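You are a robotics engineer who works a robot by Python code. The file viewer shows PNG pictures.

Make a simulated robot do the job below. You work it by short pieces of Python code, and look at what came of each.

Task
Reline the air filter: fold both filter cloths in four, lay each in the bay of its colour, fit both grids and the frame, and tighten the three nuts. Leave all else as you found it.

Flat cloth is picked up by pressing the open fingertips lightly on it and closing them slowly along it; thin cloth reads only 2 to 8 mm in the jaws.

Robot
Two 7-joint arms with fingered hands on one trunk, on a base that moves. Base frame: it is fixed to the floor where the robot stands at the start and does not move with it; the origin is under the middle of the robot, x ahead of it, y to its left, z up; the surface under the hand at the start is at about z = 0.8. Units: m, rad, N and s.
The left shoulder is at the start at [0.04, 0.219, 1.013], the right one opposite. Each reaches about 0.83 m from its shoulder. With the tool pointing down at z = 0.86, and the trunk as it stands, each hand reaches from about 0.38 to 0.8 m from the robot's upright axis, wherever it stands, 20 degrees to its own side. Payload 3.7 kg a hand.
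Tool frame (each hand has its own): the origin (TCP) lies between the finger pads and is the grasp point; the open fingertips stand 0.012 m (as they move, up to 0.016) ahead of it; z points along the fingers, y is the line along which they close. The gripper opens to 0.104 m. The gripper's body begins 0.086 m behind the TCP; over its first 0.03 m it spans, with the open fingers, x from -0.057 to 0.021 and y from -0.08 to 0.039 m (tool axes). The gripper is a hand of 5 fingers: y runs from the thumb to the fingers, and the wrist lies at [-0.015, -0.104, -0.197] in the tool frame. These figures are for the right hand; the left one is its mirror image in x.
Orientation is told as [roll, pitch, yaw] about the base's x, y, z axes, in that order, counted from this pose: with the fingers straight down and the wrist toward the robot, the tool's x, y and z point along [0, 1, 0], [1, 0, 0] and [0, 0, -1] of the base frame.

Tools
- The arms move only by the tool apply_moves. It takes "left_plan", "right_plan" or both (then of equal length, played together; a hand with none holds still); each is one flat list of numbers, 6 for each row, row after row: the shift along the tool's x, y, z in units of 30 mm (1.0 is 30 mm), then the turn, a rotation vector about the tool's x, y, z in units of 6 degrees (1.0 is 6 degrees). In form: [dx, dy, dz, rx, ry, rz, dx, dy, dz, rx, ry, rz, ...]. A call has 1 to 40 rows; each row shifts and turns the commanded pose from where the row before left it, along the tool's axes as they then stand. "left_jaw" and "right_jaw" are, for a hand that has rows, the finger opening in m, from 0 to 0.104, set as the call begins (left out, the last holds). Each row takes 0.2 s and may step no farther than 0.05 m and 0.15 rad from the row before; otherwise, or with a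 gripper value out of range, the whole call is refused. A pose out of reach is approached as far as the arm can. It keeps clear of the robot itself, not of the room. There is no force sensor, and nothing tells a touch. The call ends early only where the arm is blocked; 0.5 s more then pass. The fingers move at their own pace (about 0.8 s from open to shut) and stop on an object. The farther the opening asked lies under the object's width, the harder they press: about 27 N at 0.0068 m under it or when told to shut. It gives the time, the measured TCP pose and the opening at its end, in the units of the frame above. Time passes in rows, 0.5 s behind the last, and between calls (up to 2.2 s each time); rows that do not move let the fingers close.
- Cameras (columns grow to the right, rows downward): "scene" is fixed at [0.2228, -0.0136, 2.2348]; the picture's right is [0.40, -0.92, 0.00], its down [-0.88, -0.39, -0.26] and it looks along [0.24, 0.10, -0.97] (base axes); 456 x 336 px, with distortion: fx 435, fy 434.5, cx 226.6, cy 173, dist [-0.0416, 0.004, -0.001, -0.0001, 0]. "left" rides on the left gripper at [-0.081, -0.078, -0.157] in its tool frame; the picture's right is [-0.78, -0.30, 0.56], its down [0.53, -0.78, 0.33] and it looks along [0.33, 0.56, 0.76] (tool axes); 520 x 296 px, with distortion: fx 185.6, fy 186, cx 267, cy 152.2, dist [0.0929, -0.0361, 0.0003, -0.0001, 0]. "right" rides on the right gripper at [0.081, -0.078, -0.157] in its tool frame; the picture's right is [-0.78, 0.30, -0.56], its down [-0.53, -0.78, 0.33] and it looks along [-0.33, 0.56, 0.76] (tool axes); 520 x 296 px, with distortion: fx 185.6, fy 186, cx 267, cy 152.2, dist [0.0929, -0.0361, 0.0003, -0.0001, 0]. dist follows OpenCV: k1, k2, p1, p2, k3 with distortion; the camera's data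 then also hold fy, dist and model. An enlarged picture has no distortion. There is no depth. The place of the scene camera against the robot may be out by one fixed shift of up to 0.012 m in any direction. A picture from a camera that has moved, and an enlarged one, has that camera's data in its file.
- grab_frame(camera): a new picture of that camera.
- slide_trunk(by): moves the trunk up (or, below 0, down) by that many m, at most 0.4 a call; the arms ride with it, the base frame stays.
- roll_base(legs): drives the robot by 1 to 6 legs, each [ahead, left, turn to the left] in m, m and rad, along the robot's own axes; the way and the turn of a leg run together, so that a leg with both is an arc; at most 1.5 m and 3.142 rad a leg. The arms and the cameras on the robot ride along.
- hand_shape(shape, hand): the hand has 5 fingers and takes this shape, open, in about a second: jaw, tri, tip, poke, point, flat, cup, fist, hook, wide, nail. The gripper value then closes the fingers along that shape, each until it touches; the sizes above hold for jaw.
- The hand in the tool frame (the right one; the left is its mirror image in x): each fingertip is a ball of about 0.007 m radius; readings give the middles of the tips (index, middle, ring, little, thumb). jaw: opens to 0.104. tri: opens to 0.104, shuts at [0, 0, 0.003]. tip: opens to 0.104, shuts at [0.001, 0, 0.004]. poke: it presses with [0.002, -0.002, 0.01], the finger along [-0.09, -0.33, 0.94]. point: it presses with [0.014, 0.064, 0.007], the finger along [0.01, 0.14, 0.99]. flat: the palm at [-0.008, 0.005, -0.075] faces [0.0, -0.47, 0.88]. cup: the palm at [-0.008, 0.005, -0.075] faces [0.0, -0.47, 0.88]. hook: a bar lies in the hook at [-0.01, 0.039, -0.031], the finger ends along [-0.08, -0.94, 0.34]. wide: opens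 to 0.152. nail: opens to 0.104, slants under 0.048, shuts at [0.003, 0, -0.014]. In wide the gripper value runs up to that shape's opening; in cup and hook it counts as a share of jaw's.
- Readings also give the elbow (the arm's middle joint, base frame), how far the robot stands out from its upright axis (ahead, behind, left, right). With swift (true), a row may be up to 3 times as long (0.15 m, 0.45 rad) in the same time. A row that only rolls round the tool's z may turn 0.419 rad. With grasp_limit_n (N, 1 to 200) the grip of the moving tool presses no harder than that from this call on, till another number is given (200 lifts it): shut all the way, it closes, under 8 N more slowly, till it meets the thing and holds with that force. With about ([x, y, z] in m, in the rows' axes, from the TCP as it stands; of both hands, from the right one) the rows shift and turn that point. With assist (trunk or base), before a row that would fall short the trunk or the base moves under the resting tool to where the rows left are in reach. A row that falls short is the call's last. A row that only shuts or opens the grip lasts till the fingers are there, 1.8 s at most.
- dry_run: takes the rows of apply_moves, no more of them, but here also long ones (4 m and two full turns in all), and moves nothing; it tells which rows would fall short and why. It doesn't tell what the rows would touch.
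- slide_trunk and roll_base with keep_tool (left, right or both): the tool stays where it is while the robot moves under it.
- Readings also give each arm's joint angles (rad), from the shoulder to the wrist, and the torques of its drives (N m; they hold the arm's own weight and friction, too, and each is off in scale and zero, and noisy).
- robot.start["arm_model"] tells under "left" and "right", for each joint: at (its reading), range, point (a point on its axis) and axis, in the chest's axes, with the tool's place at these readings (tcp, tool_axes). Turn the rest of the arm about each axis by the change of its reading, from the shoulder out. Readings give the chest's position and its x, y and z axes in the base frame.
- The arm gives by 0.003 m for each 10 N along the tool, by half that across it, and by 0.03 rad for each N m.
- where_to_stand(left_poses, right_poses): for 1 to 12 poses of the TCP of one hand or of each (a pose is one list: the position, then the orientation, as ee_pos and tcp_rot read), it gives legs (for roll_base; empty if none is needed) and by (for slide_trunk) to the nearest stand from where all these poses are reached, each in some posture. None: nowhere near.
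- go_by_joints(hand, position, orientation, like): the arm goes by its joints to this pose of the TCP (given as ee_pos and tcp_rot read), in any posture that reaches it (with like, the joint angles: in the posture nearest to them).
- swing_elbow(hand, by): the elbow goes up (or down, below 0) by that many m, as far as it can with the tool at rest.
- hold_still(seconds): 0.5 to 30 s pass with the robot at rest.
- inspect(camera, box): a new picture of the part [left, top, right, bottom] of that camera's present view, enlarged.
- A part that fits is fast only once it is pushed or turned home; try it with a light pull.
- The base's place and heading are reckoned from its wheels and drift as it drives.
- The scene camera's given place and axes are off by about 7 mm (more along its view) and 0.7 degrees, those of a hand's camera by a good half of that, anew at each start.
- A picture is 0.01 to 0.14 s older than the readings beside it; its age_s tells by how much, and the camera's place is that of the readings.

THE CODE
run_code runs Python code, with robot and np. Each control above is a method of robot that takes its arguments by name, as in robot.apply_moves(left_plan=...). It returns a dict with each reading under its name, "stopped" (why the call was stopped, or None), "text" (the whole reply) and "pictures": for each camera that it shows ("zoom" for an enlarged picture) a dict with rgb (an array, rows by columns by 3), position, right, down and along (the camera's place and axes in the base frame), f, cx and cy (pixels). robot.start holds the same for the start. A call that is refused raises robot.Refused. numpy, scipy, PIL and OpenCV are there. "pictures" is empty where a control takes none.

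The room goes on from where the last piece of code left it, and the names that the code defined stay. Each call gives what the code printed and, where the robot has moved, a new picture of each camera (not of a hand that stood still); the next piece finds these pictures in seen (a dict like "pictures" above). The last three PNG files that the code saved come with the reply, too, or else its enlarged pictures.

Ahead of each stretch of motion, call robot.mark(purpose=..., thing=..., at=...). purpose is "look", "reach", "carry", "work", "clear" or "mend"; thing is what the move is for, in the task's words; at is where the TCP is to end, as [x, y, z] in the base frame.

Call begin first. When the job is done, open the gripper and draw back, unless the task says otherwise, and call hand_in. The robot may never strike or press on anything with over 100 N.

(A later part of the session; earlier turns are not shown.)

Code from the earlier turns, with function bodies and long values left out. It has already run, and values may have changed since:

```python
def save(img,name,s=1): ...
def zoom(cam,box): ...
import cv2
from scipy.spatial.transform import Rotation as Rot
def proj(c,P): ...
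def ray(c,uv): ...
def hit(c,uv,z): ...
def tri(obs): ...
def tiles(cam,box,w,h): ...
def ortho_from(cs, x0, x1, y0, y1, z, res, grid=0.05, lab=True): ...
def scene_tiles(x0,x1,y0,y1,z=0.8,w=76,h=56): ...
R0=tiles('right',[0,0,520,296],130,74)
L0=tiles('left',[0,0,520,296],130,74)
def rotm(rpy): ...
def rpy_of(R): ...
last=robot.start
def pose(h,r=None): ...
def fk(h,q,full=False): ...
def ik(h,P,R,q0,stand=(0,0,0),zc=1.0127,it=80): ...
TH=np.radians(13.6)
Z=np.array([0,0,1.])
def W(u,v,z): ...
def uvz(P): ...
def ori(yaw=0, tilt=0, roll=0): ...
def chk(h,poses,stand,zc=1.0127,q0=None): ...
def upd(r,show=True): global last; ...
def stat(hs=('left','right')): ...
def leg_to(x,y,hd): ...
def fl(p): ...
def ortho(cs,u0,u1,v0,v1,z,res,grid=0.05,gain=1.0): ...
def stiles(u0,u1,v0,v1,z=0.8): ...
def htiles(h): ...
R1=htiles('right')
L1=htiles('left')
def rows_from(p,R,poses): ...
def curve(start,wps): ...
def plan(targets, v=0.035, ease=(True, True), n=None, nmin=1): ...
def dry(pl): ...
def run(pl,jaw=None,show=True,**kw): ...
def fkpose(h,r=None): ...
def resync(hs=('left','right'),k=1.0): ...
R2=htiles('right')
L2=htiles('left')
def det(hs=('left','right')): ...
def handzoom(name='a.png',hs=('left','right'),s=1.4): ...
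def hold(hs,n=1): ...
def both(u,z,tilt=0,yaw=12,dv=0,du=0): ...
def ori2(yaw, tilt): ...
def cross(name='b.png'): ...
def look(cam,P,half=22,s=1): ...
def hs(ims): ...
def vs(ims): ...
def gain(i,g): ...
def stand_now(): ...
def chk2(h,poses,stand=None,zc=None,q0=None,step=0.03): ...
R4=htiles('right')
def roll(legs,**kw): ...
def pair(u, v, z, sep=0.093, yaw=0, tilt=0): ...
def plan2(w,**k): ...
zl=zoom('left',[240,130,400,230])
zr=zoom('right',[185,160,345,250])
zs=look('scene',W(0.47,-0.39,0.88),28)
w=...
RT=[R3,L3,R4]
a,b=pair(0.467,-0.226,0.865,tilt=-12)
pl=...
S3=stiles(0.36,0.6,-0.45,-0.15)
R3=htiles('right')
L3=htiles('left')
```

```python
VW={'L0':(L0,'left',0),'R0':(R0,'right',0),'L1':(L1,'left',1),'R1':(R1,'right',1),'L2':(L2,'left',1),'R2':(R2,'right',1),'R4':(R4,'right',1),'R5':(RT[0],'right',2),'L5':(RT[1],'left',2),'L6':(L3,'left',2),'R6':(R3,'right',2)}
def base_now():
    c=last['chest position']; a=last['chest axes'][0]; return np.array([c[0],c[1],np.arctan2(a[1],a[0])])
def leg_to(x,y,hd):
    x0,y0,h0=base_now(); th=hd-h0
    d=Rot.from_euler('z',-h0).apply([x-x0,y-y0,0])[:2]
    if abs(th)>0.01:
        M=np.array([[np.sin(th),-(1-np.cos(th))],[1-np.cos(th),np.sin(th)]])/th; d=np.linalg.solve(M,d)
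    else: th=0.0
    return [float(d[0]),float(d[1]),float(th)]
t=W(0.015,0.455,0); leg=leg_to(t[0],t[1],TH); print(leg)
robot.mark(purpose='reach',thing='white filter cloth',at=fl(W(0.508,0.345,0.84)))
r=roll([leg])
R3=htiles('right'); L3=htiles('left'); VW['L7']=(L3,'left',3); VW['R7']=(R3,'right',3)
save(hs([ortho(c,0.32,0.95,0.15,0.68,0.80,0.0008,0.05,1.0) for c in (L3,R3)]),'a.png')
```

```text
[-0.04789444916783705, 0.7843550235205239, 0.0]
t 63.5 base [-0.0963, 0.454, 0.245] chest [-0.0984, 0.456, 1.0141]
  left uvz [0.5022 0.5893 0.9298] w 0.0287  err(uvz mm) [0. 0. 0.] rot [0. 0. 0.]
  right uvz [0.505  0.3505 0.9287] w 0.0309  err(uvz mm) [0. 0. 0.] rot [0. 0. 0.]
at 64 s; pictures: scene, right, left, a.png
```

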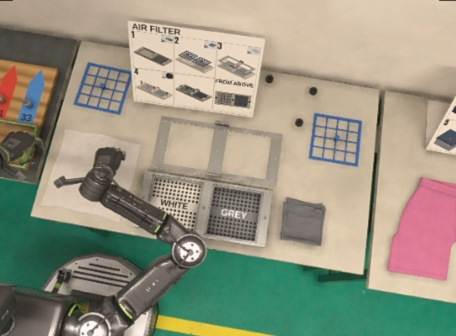

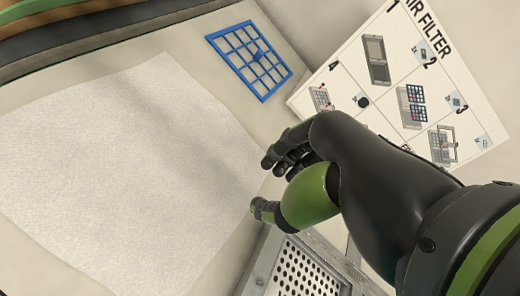

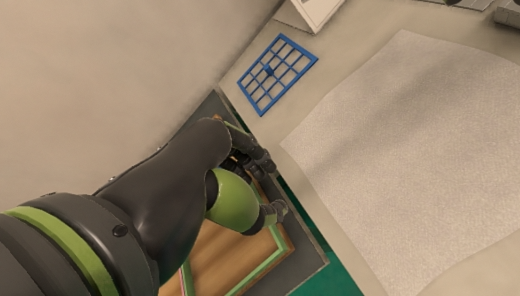

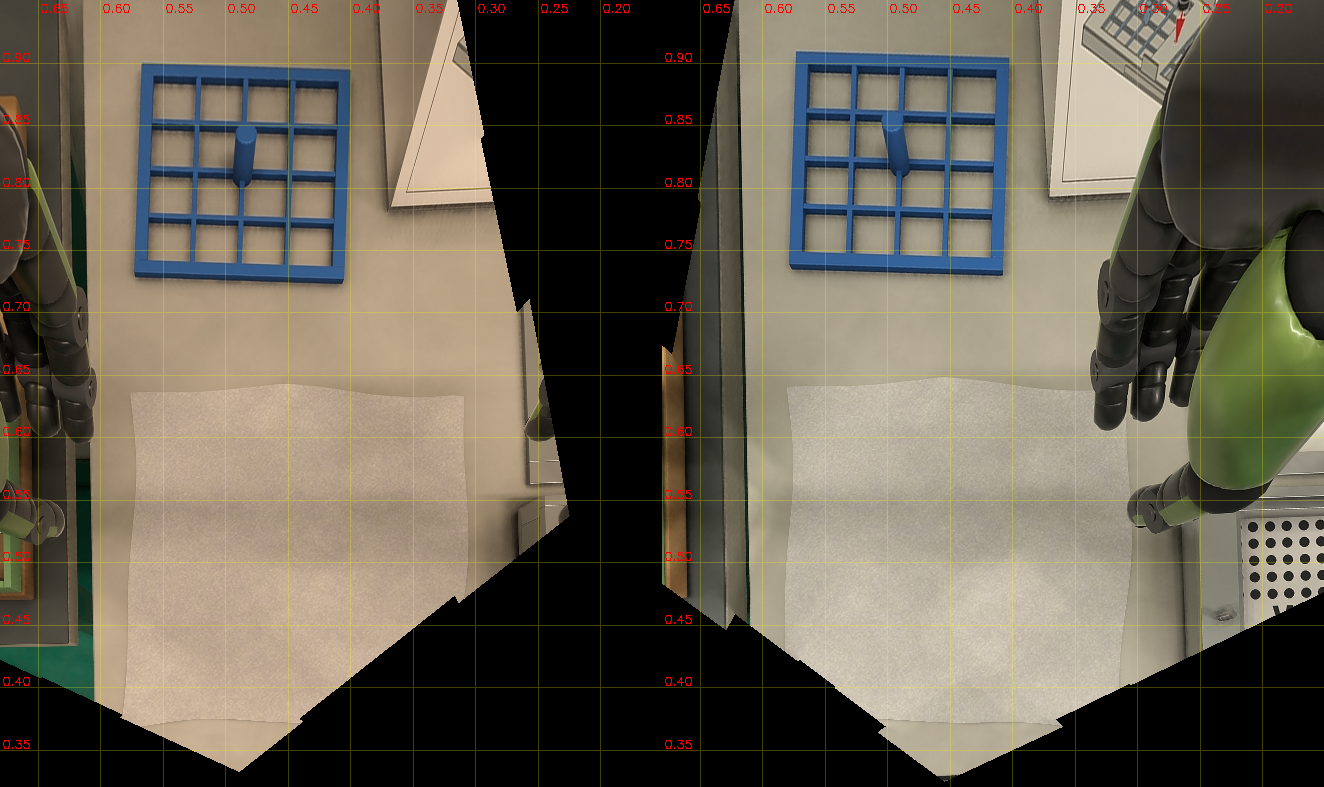

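```python
gL=W(0.503,0.557,0.8095); gR=W(0.500,0.328,0.8095)
robot.mark(purpose='reach',thing='white filter cloth',at=fl(gR))
r=run(plan({'left':[(gL+0.05*Z,ori(-7)),(gL+0.02*Z,ori(-7))],'right':[(gR+0.05*Z,ori(5)),(gR+0.02*Z,ori(5))]},v=0.035),jaw={'left':0.04,'right':0.04}); det()
R3=htiles('right'); L3=htiles('left'); VW['L8']=(L3,'left',3); VW['R8']=(R3,'right',3)
save(hs([ortho(c,0.34,0.76,0.2,0.64,0.80,0.0006,0.05,1.0) for c in (L3,R3)]),'a.png')
```

```text
t 65.1 base [-0.0963, 0.454, 0.245] chest [-0.0983, 0.4562, 1.0141]
  left uvz [0.5044 0.557  0.8297] w 0.0376  err(uvz mm) [1.4 0.  0.2] rot [-0.3  0.1 -0.2]
  right uvz [0.5001 0.3288 0.8296] w 0.04  err(uvz mm) [0.1 0.8 0.1] rot [-0.2  0.1  0.1]
left fk [0.5025 0.5569 0.8313] tq [13.08, 2.0, 6.08, 3.03, -0.48, 0.53, -0.04] tips [[-0.0063, 0.0279, 0.004], [0.0112, 0.0266, 0.0041], [0.0265, 0.0259, -0.0001], [0.0431, 0.0287, -0.013], [-0.0004, -0.0278, 0.003]]
right fk [0.4971 0.3301 0.8311] tq [13.63, 0.31, 6.77, 1.09, -0.69, 0.31, 0.03] tips [[0.0057, 0.0267, 0.0037], [-0.0112, 0.0269, 0.0035], [-0.0271, 0.0264, -0.0006], [-0.0414, 0.0293, -0.0122], [0.0009, -0.0281, 0.0028]]
at 65 s; pictures: scene, right, left, a.png
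```

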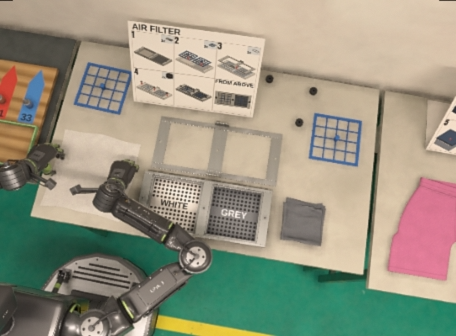

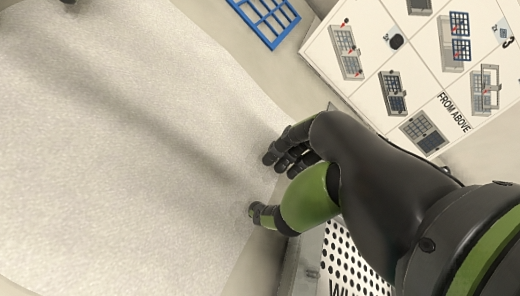

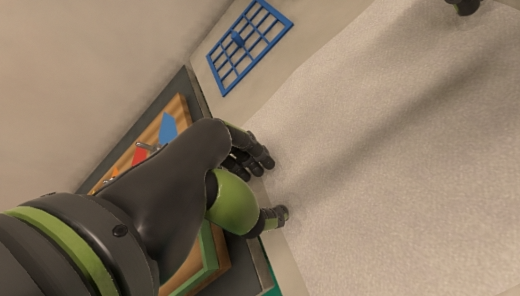

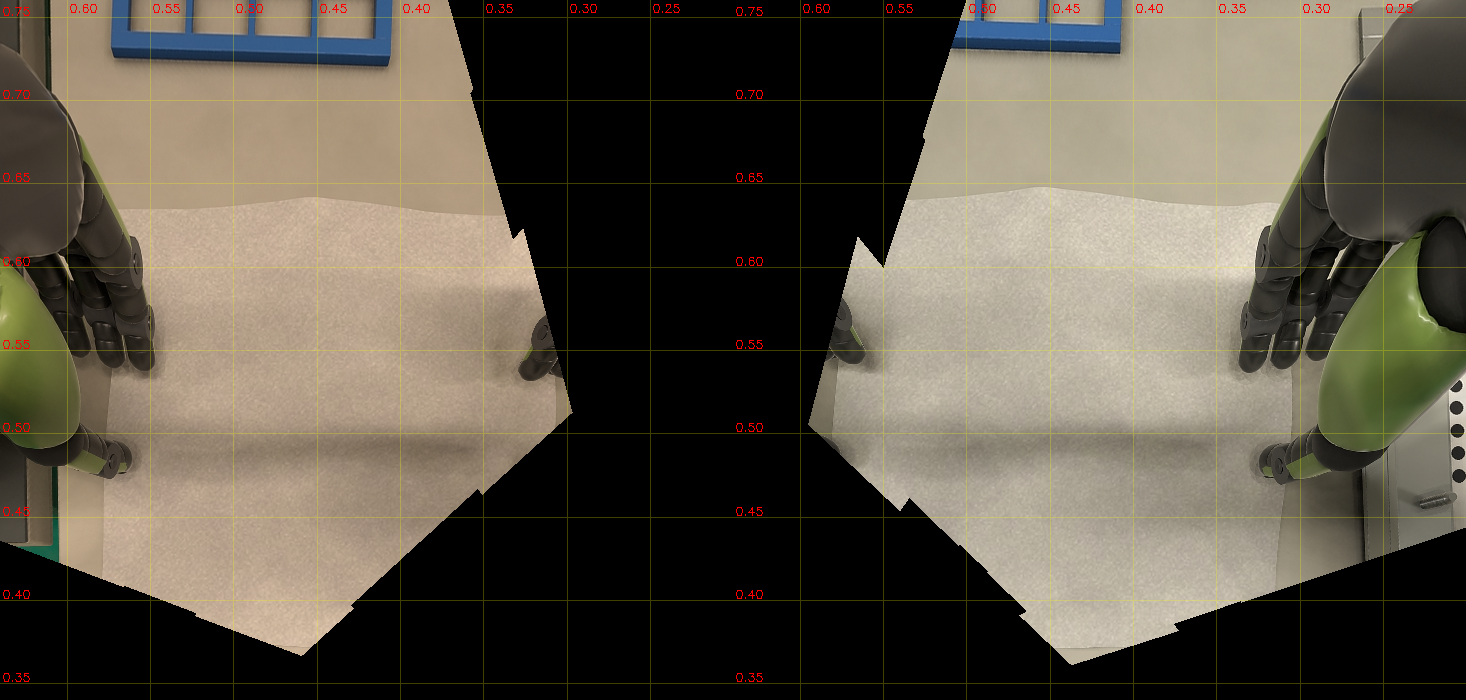

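```python
robot.mark(purpose='reach',thing='white filter cloth',at=fl(gR))
r=run(plan({'left':[(gL,ori(-7))],'right':[(gR,ori(5))]},v=0.01)); det()
robot.mark(purpose='work',thing='white filter cloth',at=fl(gR))
r=run(hold(['left','right'],9),jaw={'left':0,'right':0},grasp_limit_n=7); det()
cross()
```

```text
t 66.2 base [-0.0963, 0.454, 0.245] chest [-0.0989, 0.4568, 1.0145]
  left uvz [0.5046 0.558  0.8119] w 0.0381  err(uvz mm) [1.6 1.  2.4] rot [-0.3 -0.3 -0.3]
  right uvz [0.5002 0.3301 0.8133] w 0.0403  err(uvz mm) [0.2 2.1 3.8] rot [-0.1 -0.2  0.1]
left fk [0.502  0.5573 0.8148] tq [10.38, 1.95, 4.28, 2.38, 0.04, 0.36, -0.14] tips [[-0.0063, 0.0279, 0.004], [0.0112, 0.0266, 0.0041], [0.0265, 0.0259, -0.0001], [0.0431, 0.0287, -0.013], [-0.0004, -0.0278, 0.003]]
right fk [0.4989 0.3304 0.8138] tq [11.75, -0.26, 5.08, 0.29, -0.38, 0.16, -0.05] tips [[0.0057, 0.0267, 0.0037], [-0.0112, 0.0269, 0.0035], [-0.0271, 0.0264, -0.0006], [-0.0414, 0.0293, -0.0122], [0.0009, -0.0281, 0.0028]]
t 68.5 base [-0.0963, 0.454, 0.245] chest [-0.099, 0.4568, 1.0144]
  left uvz [0.5046 0.5582 0.8124] w 0.0  err(uvz mm) [1.6 1.2 2.9] rot [ 0.   0.  -0.1]
  right uvz [0.5002 0.3303 0.8137] w 0.0  err(uvz mm) [0.2 2.3 4.2] rot [-0.1 -0.2  0.1]
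left fk [0.5025 0.5578 0.8153] tq [10.34, 3.13, 4.25, 2.72, 0.06, 0.1, -0.22] tips [[-0.008, 0.0018, 0.0042], [0.0113, 0.0023, 0.0024], [0.0267, 0.0001, -0.0004], [0.0428, 0.0011, -0.012], [0.0004, -0.0092, 0.004]]
right fk [0.5002 0.33   0.8156] tq [10.39, 0.39, 4.4, 0.46, -0.28, -0.18, -0.02] tips [[0.0072, 0.0038, 0.0045], [-0.0105, 0.002, 0.0047], [-0.0277, -0.0005, -0.0002], [-0.0414, 0.0022, -0.0118], [0.001, -0.0103, 0.0039]]
at 69 s; pictures: scene, right, left, b.png
```

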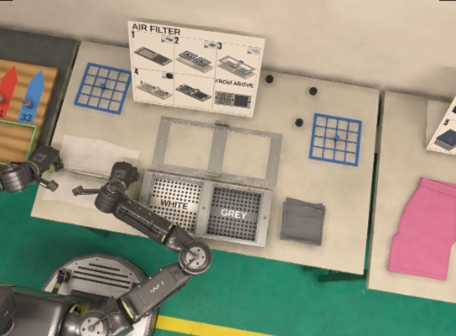

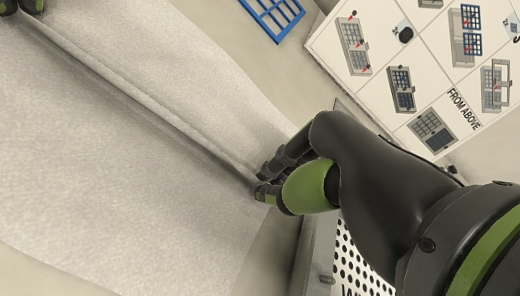

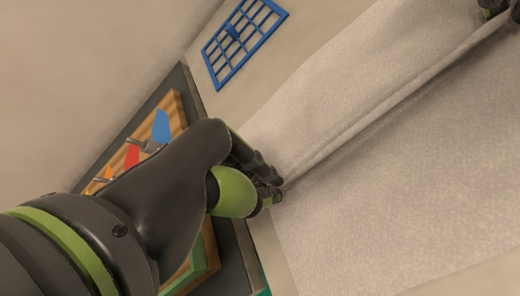

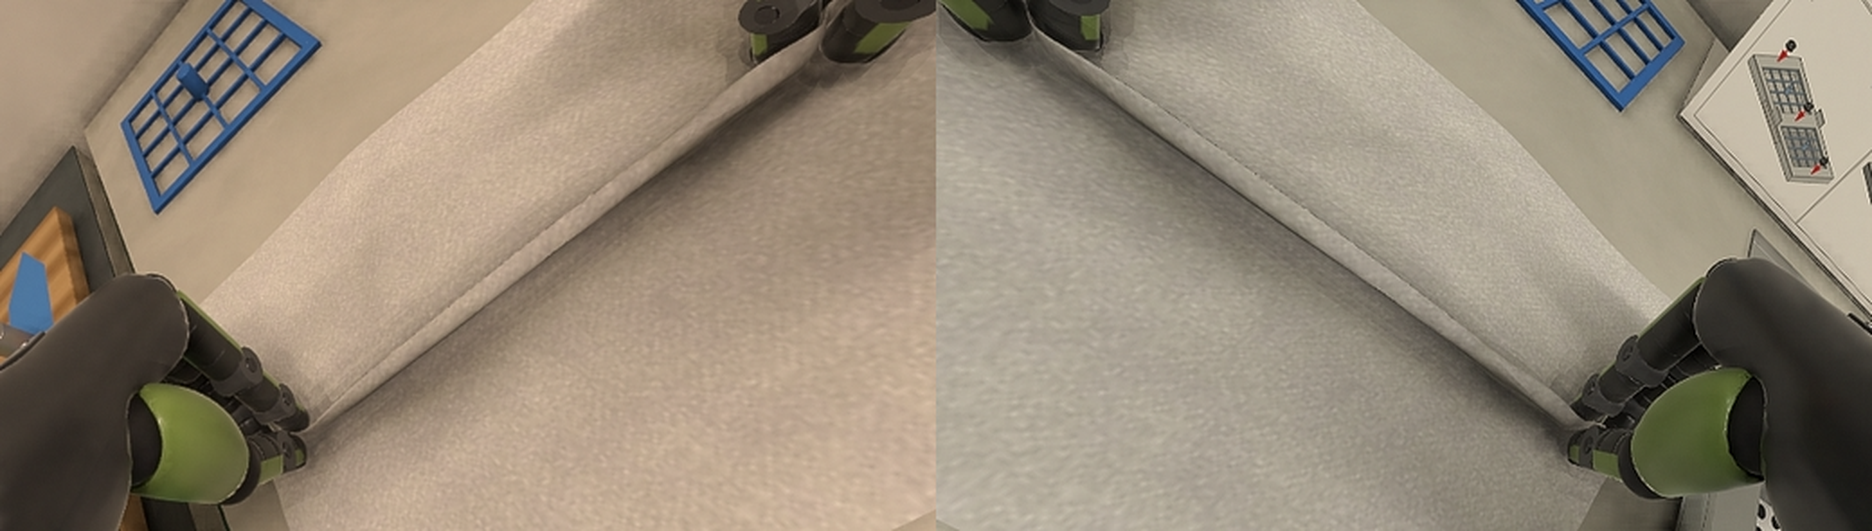

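```python
def side(u,z,tilt=0): return (W(u+0.0005,0.558,z),ori2(-7,tilt)),(W(u-0.0005,0.328,z),ori2(5,tilt))
w=[side(0.503,0.86),side(0.53,0.925),side(0.595,0.947)]
robot.mark(purpose='work',thing='white filter cloth',at=fl(w[-1][1][0]))
r=run(plan2(w,v=0.025),jaw={'left':0,'right':0},grasp_limit_n=15)
cross()
w=[side(0.566,0.924),side(0.526,0.898,-4),side(0.481,0.86,-9),side(0.454,0.832,-13),side(0.438,0.822,-14)]
pl=plan2(w,v=0.022); dry(pl);
```

```text
t 71.2 base [-0.0963, 0.454, 0.245] chest [-0.098, 0.4564, 1.0148]
  left uvz [0.5944 0.5578 0.948 ] w 0.0  err(uvz mm) [-1.1 -0.2  1. ] rot [ 0.1  0.2 -0.2]
  right uvz [0.5964 0.3291 0.9482] w 0.0  err(uvz mm) [1.9 1.1 1.2] rot [-0.   0.2  0.3]
every row is in reach
left fingertips at the last pose, as now bent (base frame): [[0.301, 0.644, 0.819], [0.298, 0.658, 0.819], [0.293, 0.673, 0.823], [0.289, 0.688, 0.835], [0.29, 0.649, 0.818]]
right fingertips at the last pose, as now bent (base frame): [[0.349, 0.433, 0.819], [0.353, 0.412, 0.818], [0.356, 0.397, 0.823], [0.361, 0.383, 0.835], [0.343, 0.422, 0.817]]
at 72 s; pictures: scene, right, left, b.png
```

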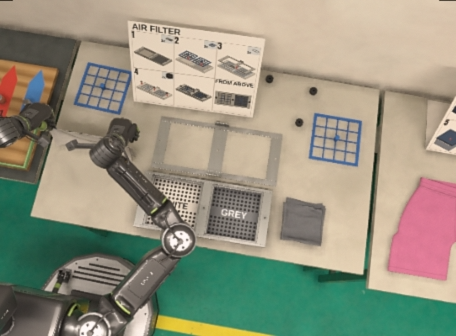

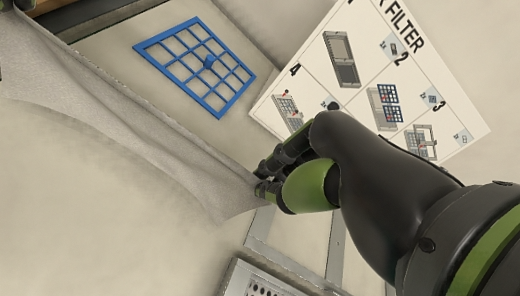

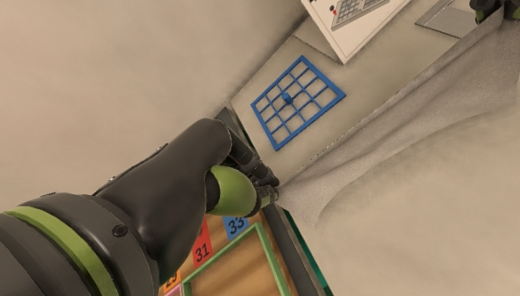

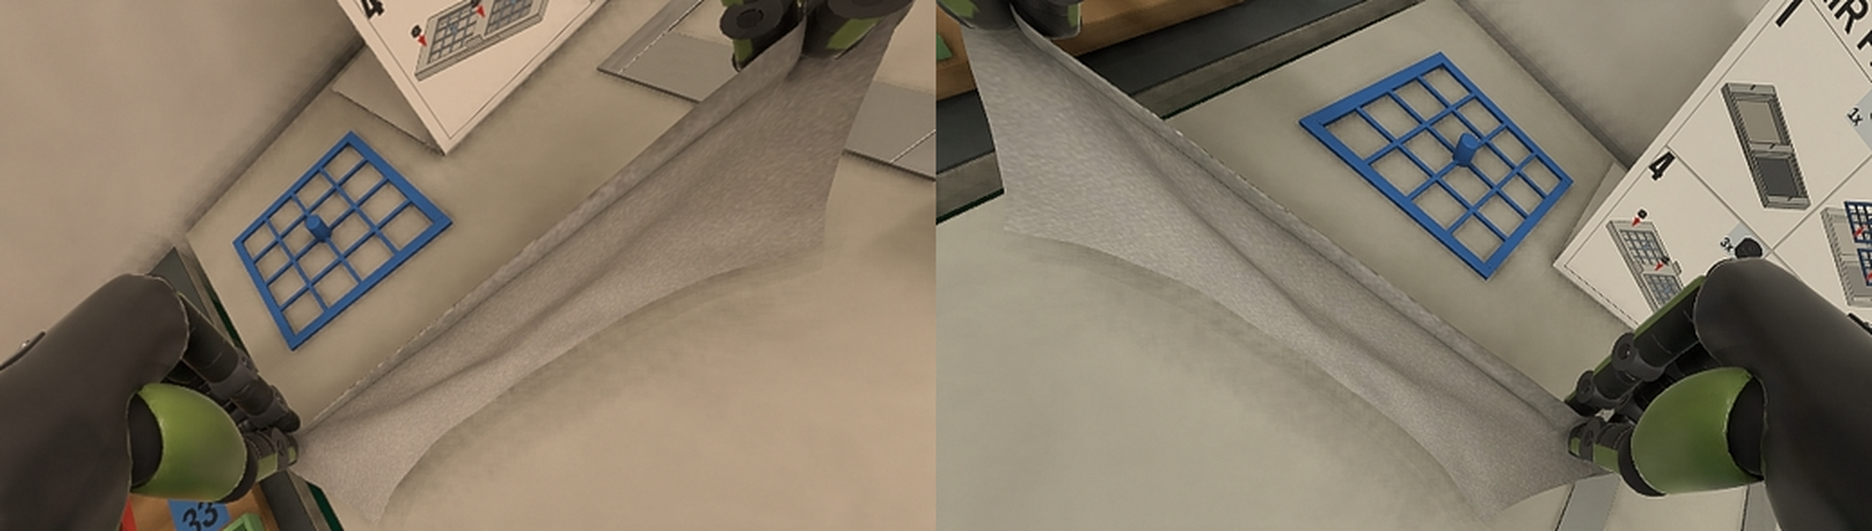

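```python
robot.mark(purpose='work',thing='white filter cloth',at=fl(w[-1][1][0]))
r=run(pl)
R3=htiles('right'); L3=htiles('left')
save(hs([ortho(c,0.36,0.66,0.26,0.63,0.802,0.0005,0.05,1.0) for c in (L3,R3)]),'a.png'); cross()
```

```text
t 74.9 base [-0.0963, 0.454, 0.245] chest [-0.0977, 0.456, 1.0127]
  left uvz [0.4372 0.5583 0.8215] w 0.0  err(uvz mm) [-1.3  0.3 -0.5] rot [-0.3  0.2 -0.1]
  right uvz [0.437  0.3307 0.8223] w 0.0  err(uvz mm) [-0.5  2.7  0.3] rot [0.1 0.1 0.2]
at 75 s; pictures: scene, right, left, a.png, b.png
```

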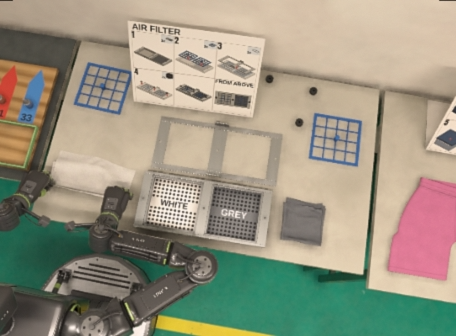

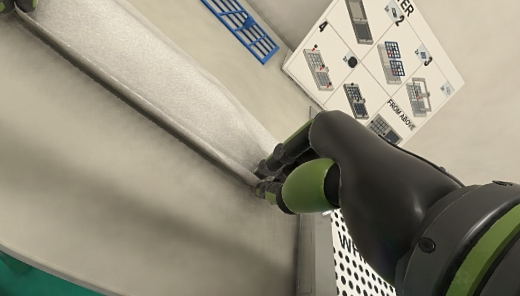

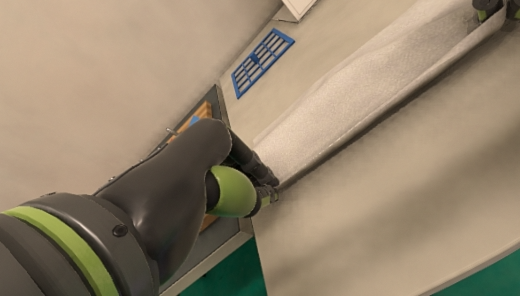

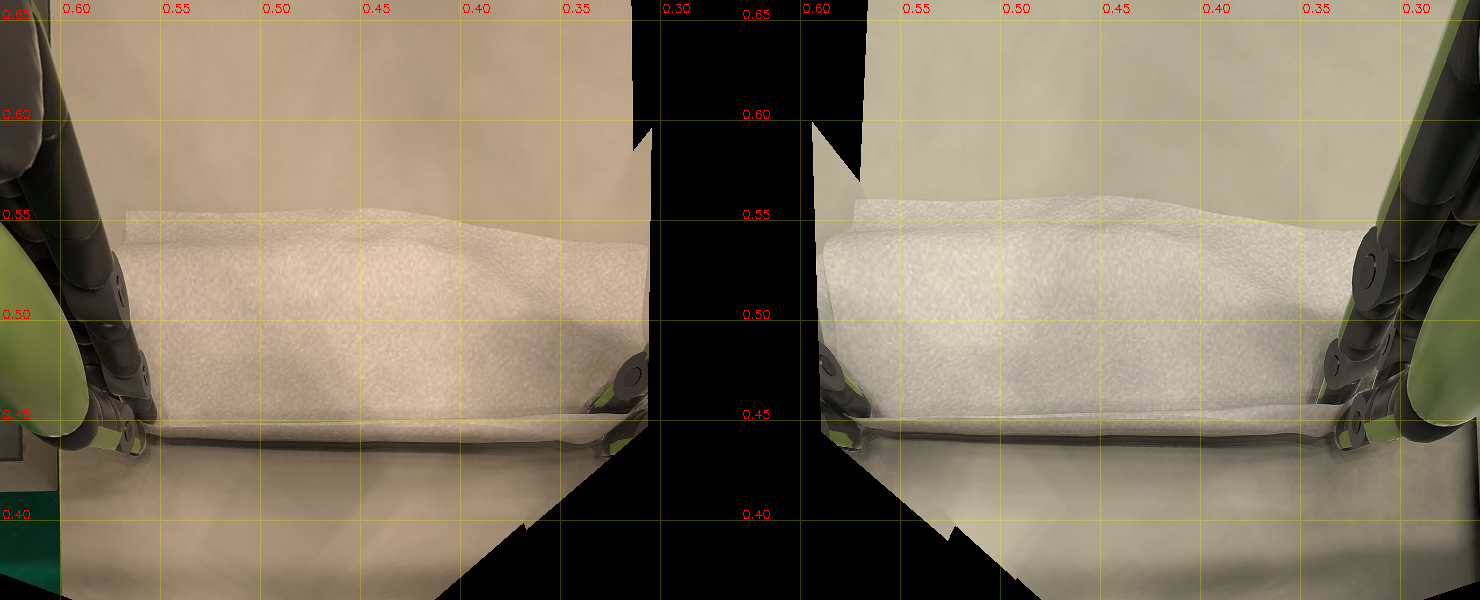

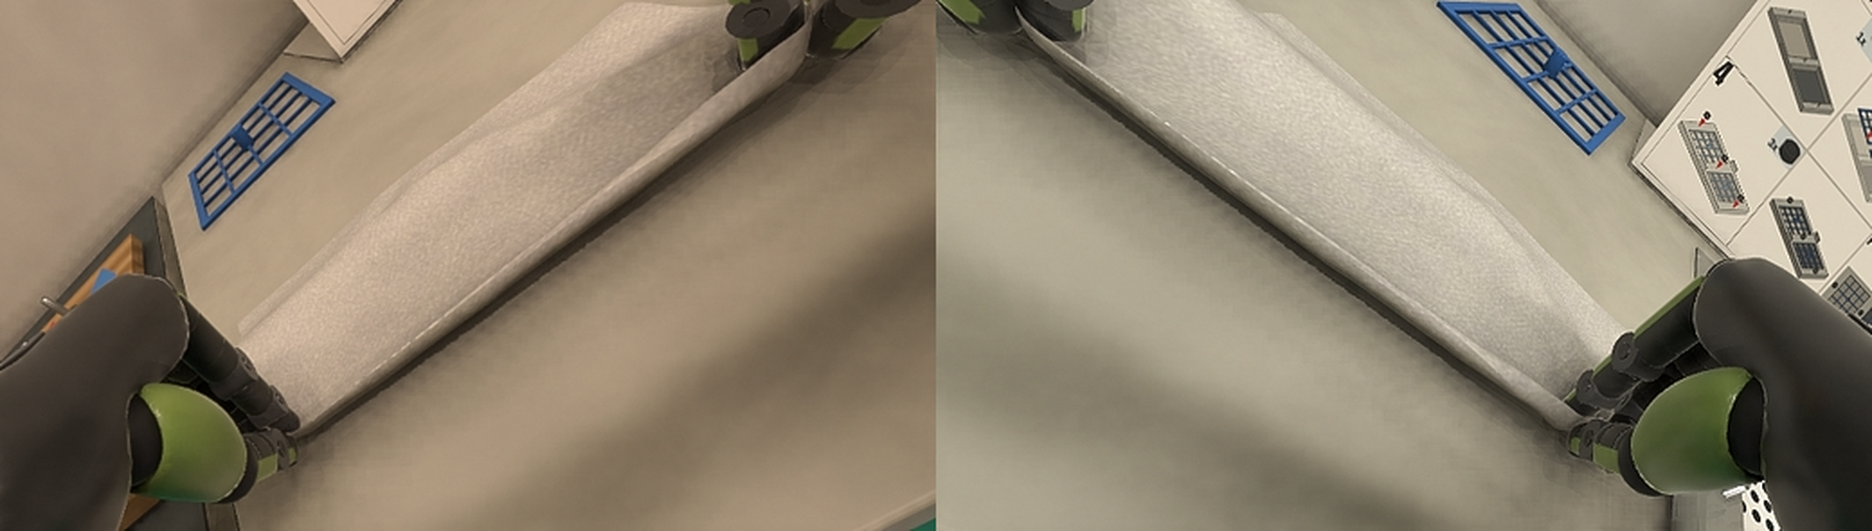

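```python
def enh(i):
    g=i.astype(float); m=g.mean(); return np.clip((g-m)*3+140,0,255).astype(np.uint8)
a=look('right',W(0.52,0.58,0.803),25)['rgb']; b=look('left',W(0.51,0.31,0.803),25)['rgb']
S3=stiles(0.40,0.6,0.28,0.62)
save(vs([hs([enh(a),enh(b)]),enh(ortho(S3,0.42,0.6,0.27,0.63,0.803,0.00035,0))]),'a.png',1.4)
```

```text
at 75 s; pictures: a.png
```

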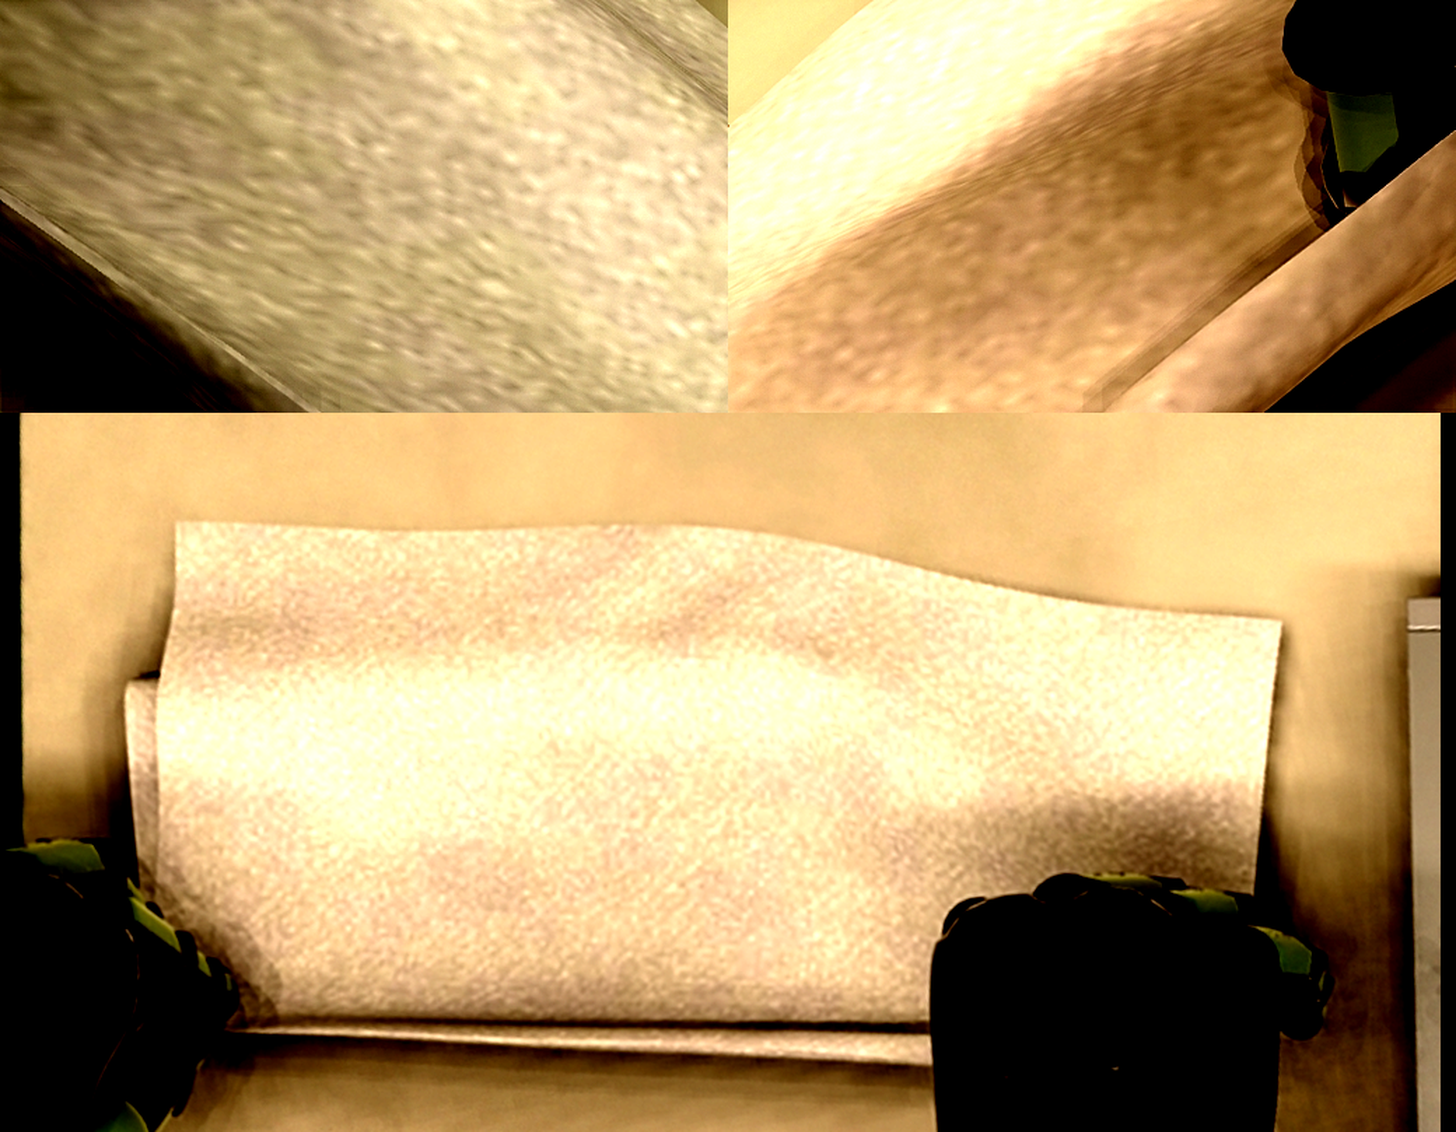

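```python
w=[side(0.405,0.875,0),side(0.345,0.925,18),side(0.305,0.925,27),side(0.295,0.912,28)]
pl=plan2(w,v=0.03); print(len(pl['left'])); r=dry(pl)
if 'every row is in reach' in r['text']:
    robot.mark(purpose='mend',thing='white filter cloth',at=fl(w[-1][1][0]))
    r=run(pl); cross()
```

```text
12
every row is in reach
left fingertips at the last pose, as now bent (base frame): [[0.159, 0.609, 0.907], [0.156, 0.624, 0.906], [0.153, 0.639, 0.91], [0.158, 0.657, 0.92], [0.15, 0.615, 0.912]]
right fingertips at the last pose, as now bent (base frame): [[0.207, 0.399, 0.908], [0.211, 0.377, 0.907], [0.217, 0.363, 0.912], [0.23, 0.351, 0.92], [0.202, 0.388, 0.912]]
t 77.9 base [-0.0963, 0.454, 0.245] chest [-0.0994, 0.4558, 1.0132]
  left uvz [0.2974 0.5572 0.9122] w 0.0  err(uvz mm) [ 1.9 -0.8  0.2] rot [-0.2 -0.3 -0. ]
  right uvz [0.2963 0.3297 0.9132] w 0.0  err(uvz mm) [1.8 1.7 1.2] rot [0.1 0.  0.1]
at 79 s; pictures: scene, right, left, b.png
```

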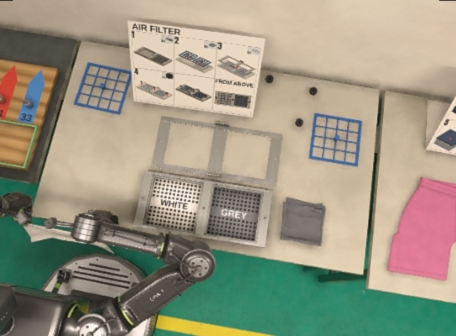

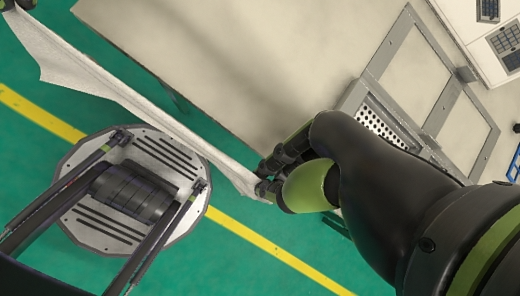

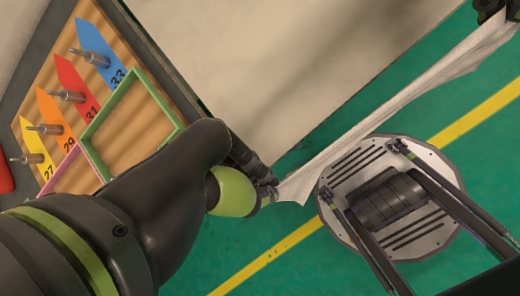

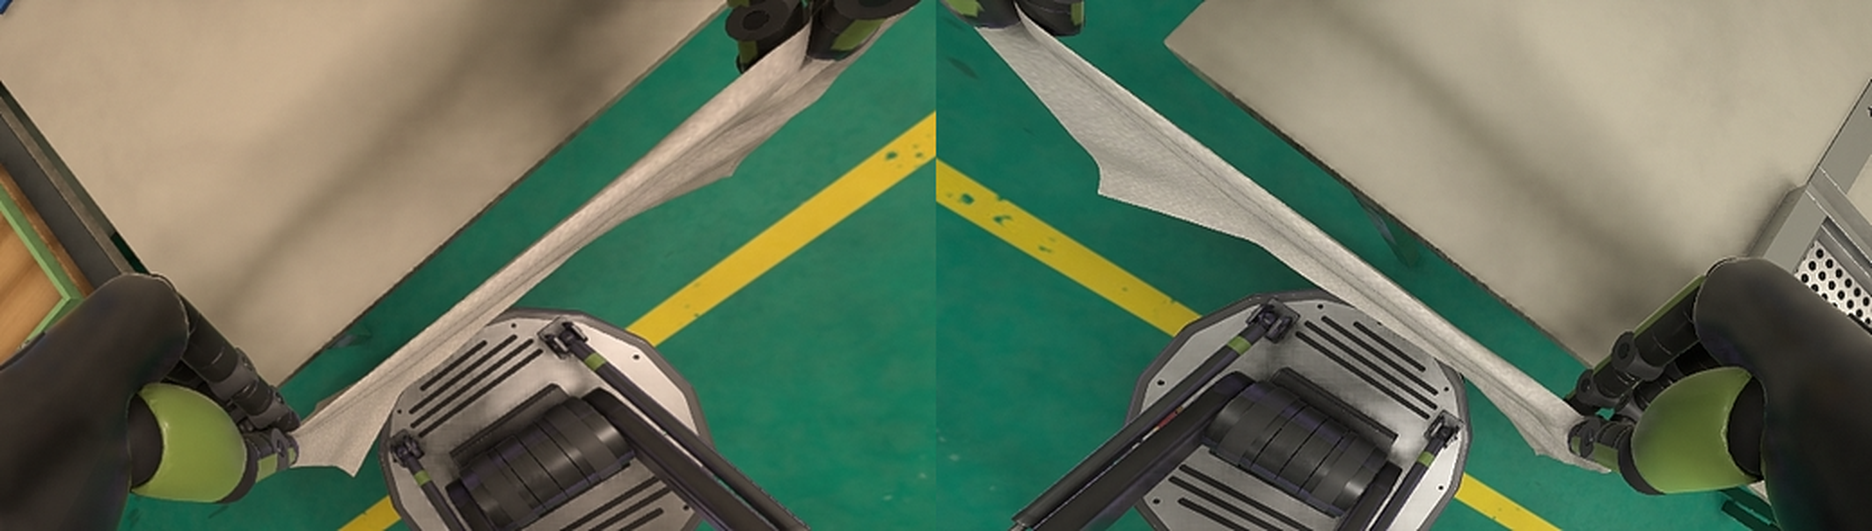

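```python
w=[side(0.315,0.898,27),side(0.37,0.888,23),side(0.44,0.865,19),side(0.50,0.835,16),side(0.532,0.823,15)]
pl=plan2(w,v=0.025); print(len(pl['left']))
robot.mark(purpose='work',thing='white filter cloth',at=fl(w[-1][1][0]))
r=run(pl)
R3=htiles('right'); L3=htiles('left')
save(hs([ortho(c,0.36,0.66,0.26,0.63,0.802,0.0005,0.05,1.0) for c in (L3,R3)]),'a.png'); cross()
```

```text
13
t 82.1 base [-0.0963, 0.454, 0.245] chest [-0.0959, 0.4566, 1.0173]
  left uvz [0.5338 0.5575 0.8228] w 0.0  err(uvz mm) [ 1.3 -0.5 -0.2] rot [ 0.1  0.3 -0. ]
  right uvz [0.5307 0.3284 0.823 ] w 0.0  err(uvz mm) [-0.8  0.4  0. ] rot [-0.   0.5 -0. ]
at 82 s; pictures: scene, right, left, a.png, b.png
```

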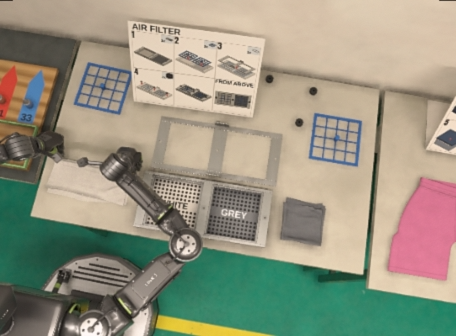

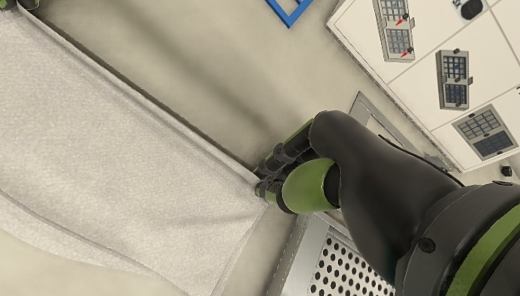

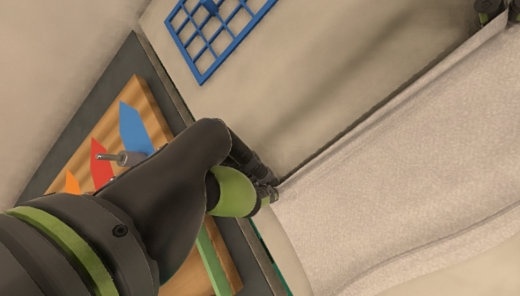

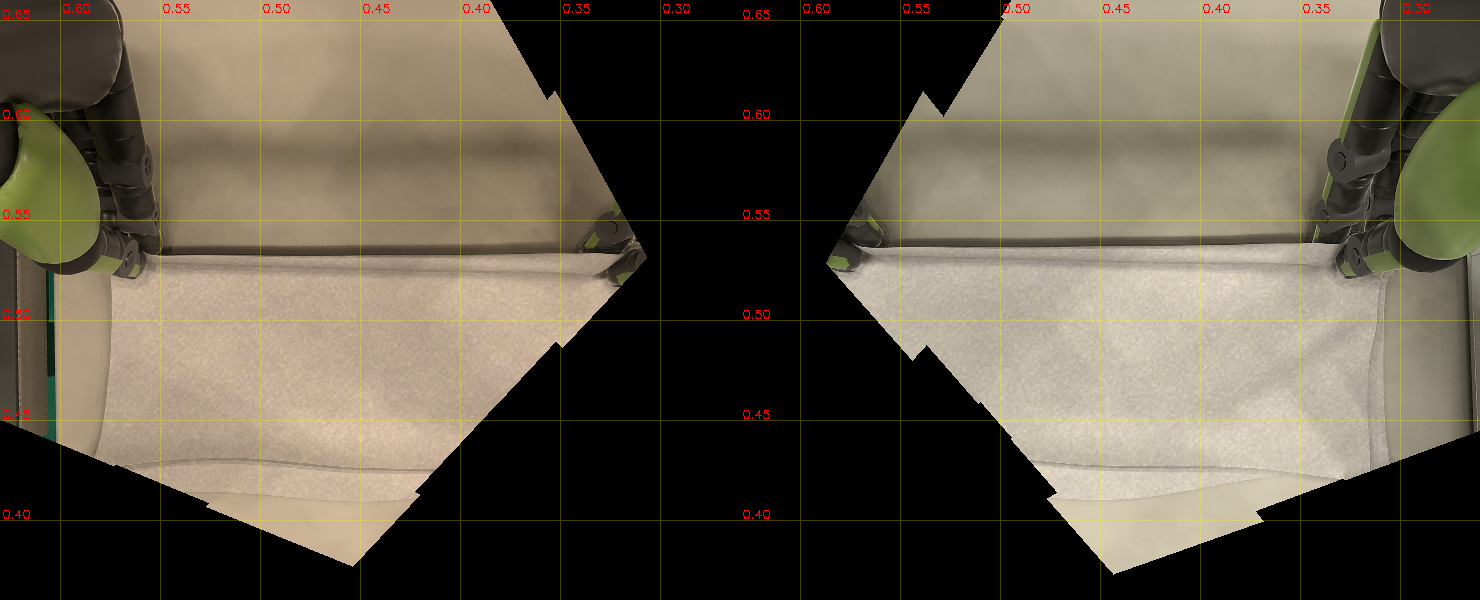

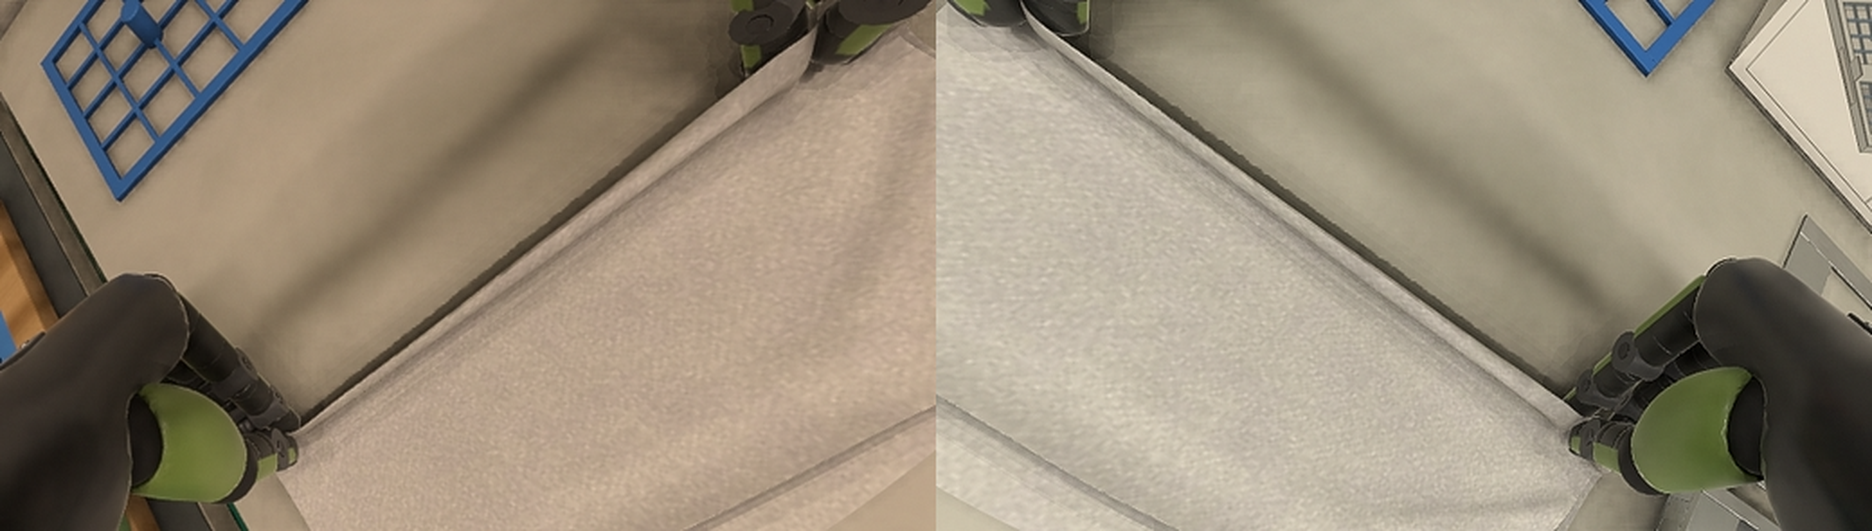

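```python
robot.mark(purpose='clear',thing='white filter cloth',at=fl(W(0.54,0.328,0.865)))
r=run(hold(['left','right'],1),jaw={'left':0.03,'right':0.03},grasp_limit_n=200,show=False)
a,b=side(0.54,0.862,12)
pl=plan({'left':[a,(W(0.54,0.545,0.885),ori(-45))],'right':[b,(W(0.475,0.345,0.885),ori(45))]},v=0.042)
print(len(pl['left'])); 
robot.mark(purpose='reach',thing='white filter cloth',at=fl(W(0.44,0.443,0.84)))
r=run(pl,jaw={'left':0.04,'right':0.04})
R3=htiles('right'); L3=htiles('left'); VW['L9']=(L3,'left',3); VW['R9']=(R3,'right',3)
save(hs([ortho(c,0.36,0.66,0.26,0.63,0.802,0.0005,0.05,1.0) for c in (L3,R3)]),'a.png')
S3=stiles(0.38,0.6,0.28,0.62); save(ortho(S3,0.36,0.66,0.26,0.63,0.802,0.0005,0.05,1.0),'b.png')
```

```text
9
t 85.6 base [-0.0963, 0.454, 0.245] chest [-0.0966, 0.4568, 1.0139]
  left uvz [0.5419 0.5443 0.8854] w 0.0389  err(uvz mm) [ 1.9 -0.7  0.4] rot [0.2 0.2 0.1]
  right uvz [0.4746 0.3464 0.8843] w 0.0394  err(uvz mm) [-0.4  1.4 -0.7] rot [ 0.4 -0.  -0.2]
at 86 s; pictures: scene, right, left, a.png, b.png
```

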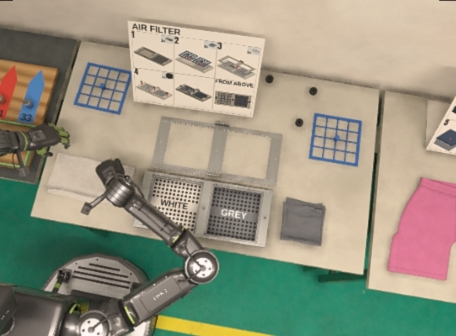

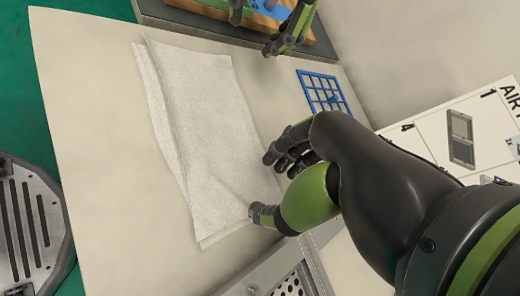

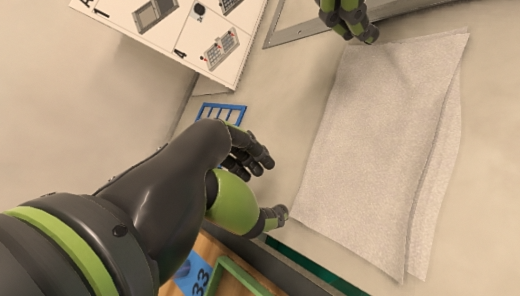

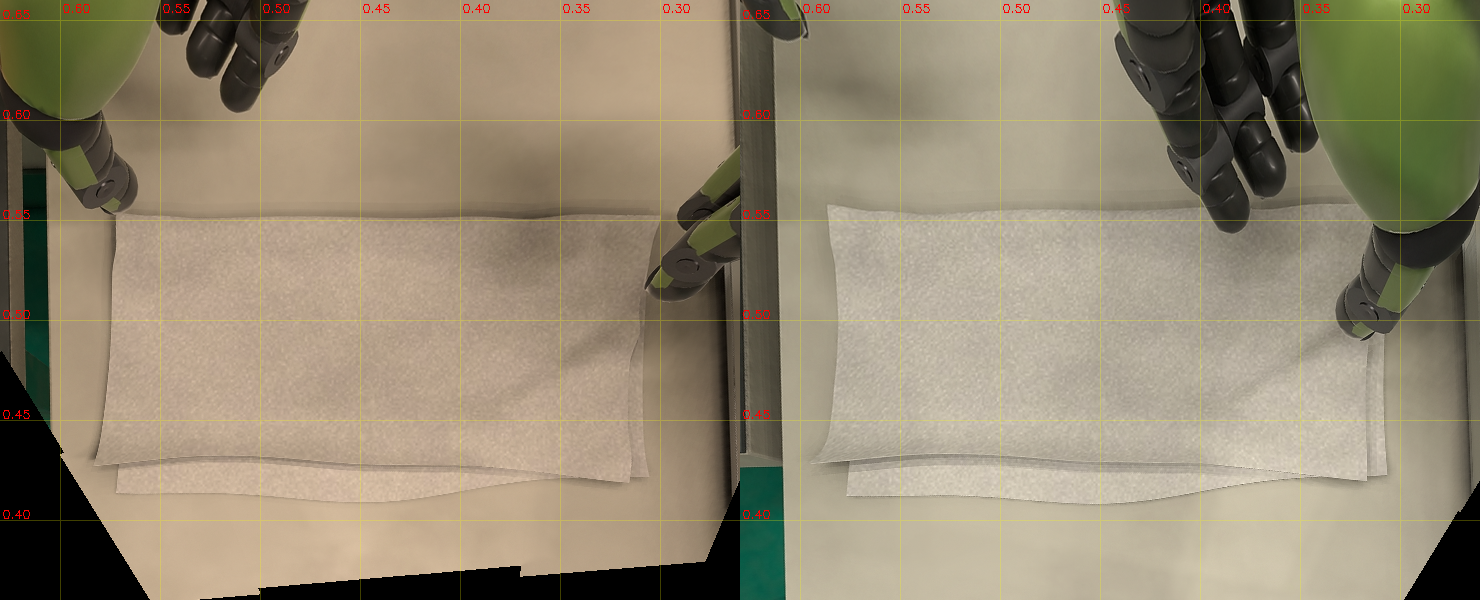

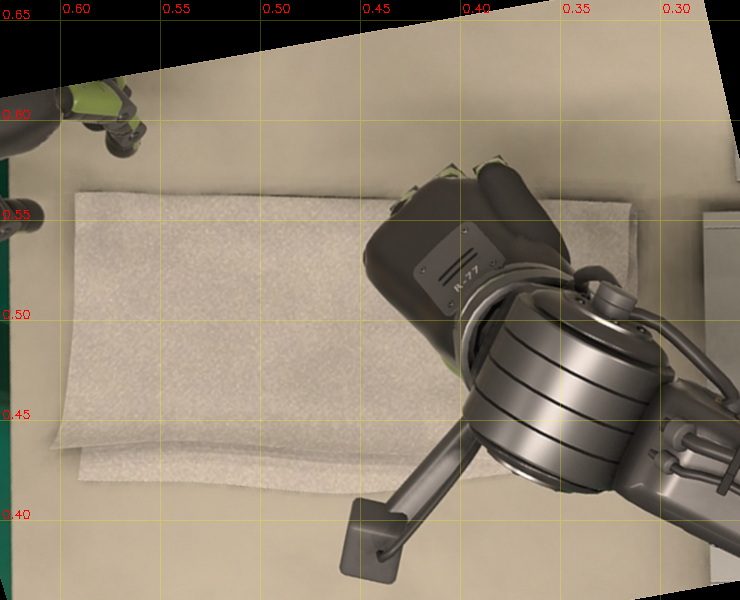

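```python
def virt(cs,P,fov=0.1,size=600,up=None):
    # re-render tiles as a pinhole view centred on P, world-up aligned; fov = width in m at P
    pos=np.asarray(cs[0]['position']); a=P-pos; D=np.linalg.norm(a); a/=D
    upv=Z if up is None else up
    rt=np.cross(a,upv); rt/=np.linalg.norm(rt); dn=np.cross(a,rt)
    f=size*D/fov; c={'position':pos,'right':rt,'down':dn,'along':a,'f':f,'cx':size/2,'cy':size/2}
    xs=(np.arange(size)-size/2)/f; X,Y=np.meshgrid(xs,xs)
    Q=pos+X[...,None]*rt+Y[...,None]*dn+a
    acc=np.zeros((size,size,3),np.float32); ws=np.zeros((size,size),np.float32)
    for t in cs:
        uv=proj(t,Q).astype(np.float32); h,w=t['rgb'].shape[:2]
        m=np.clip(np.minimum(np.minimum(uv[...,0],w-1-uv[...,0]),np.minimum(uv[...,1],h-1-uv[...,1])),0,30)**2
        if m.max()<=0: continue
        acc+=cv2.remap(np.ascontiguousarray(t['rgb']),uv[...,0],uv[...,1],cv2.INTER_CUBIC)*m[...,None]; ws+=m
    c['rgb']=np.ascontiguousarray(np.clip(acc/np.maximum(ws,1e-6)[...,None],0,255).astype(np.uint8))
    return c
va=virt(VW['R5'][0],W(0.45,-0.12,0.815),0.22,800); vb=virt(VW['L0'][0],W(0.52,-0.12,0.815),0.16,800)
save(hs([va['rgb'],vb['rgb']]),'a.png')
print(uvz(va['position']),uvz(vb['position']))
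```

```text
[ 0.33742426 -0.26425202  0.9924    ] [0.43701751 0.02493802 1.1628    ]
at 86 s; pictures: a.png
```

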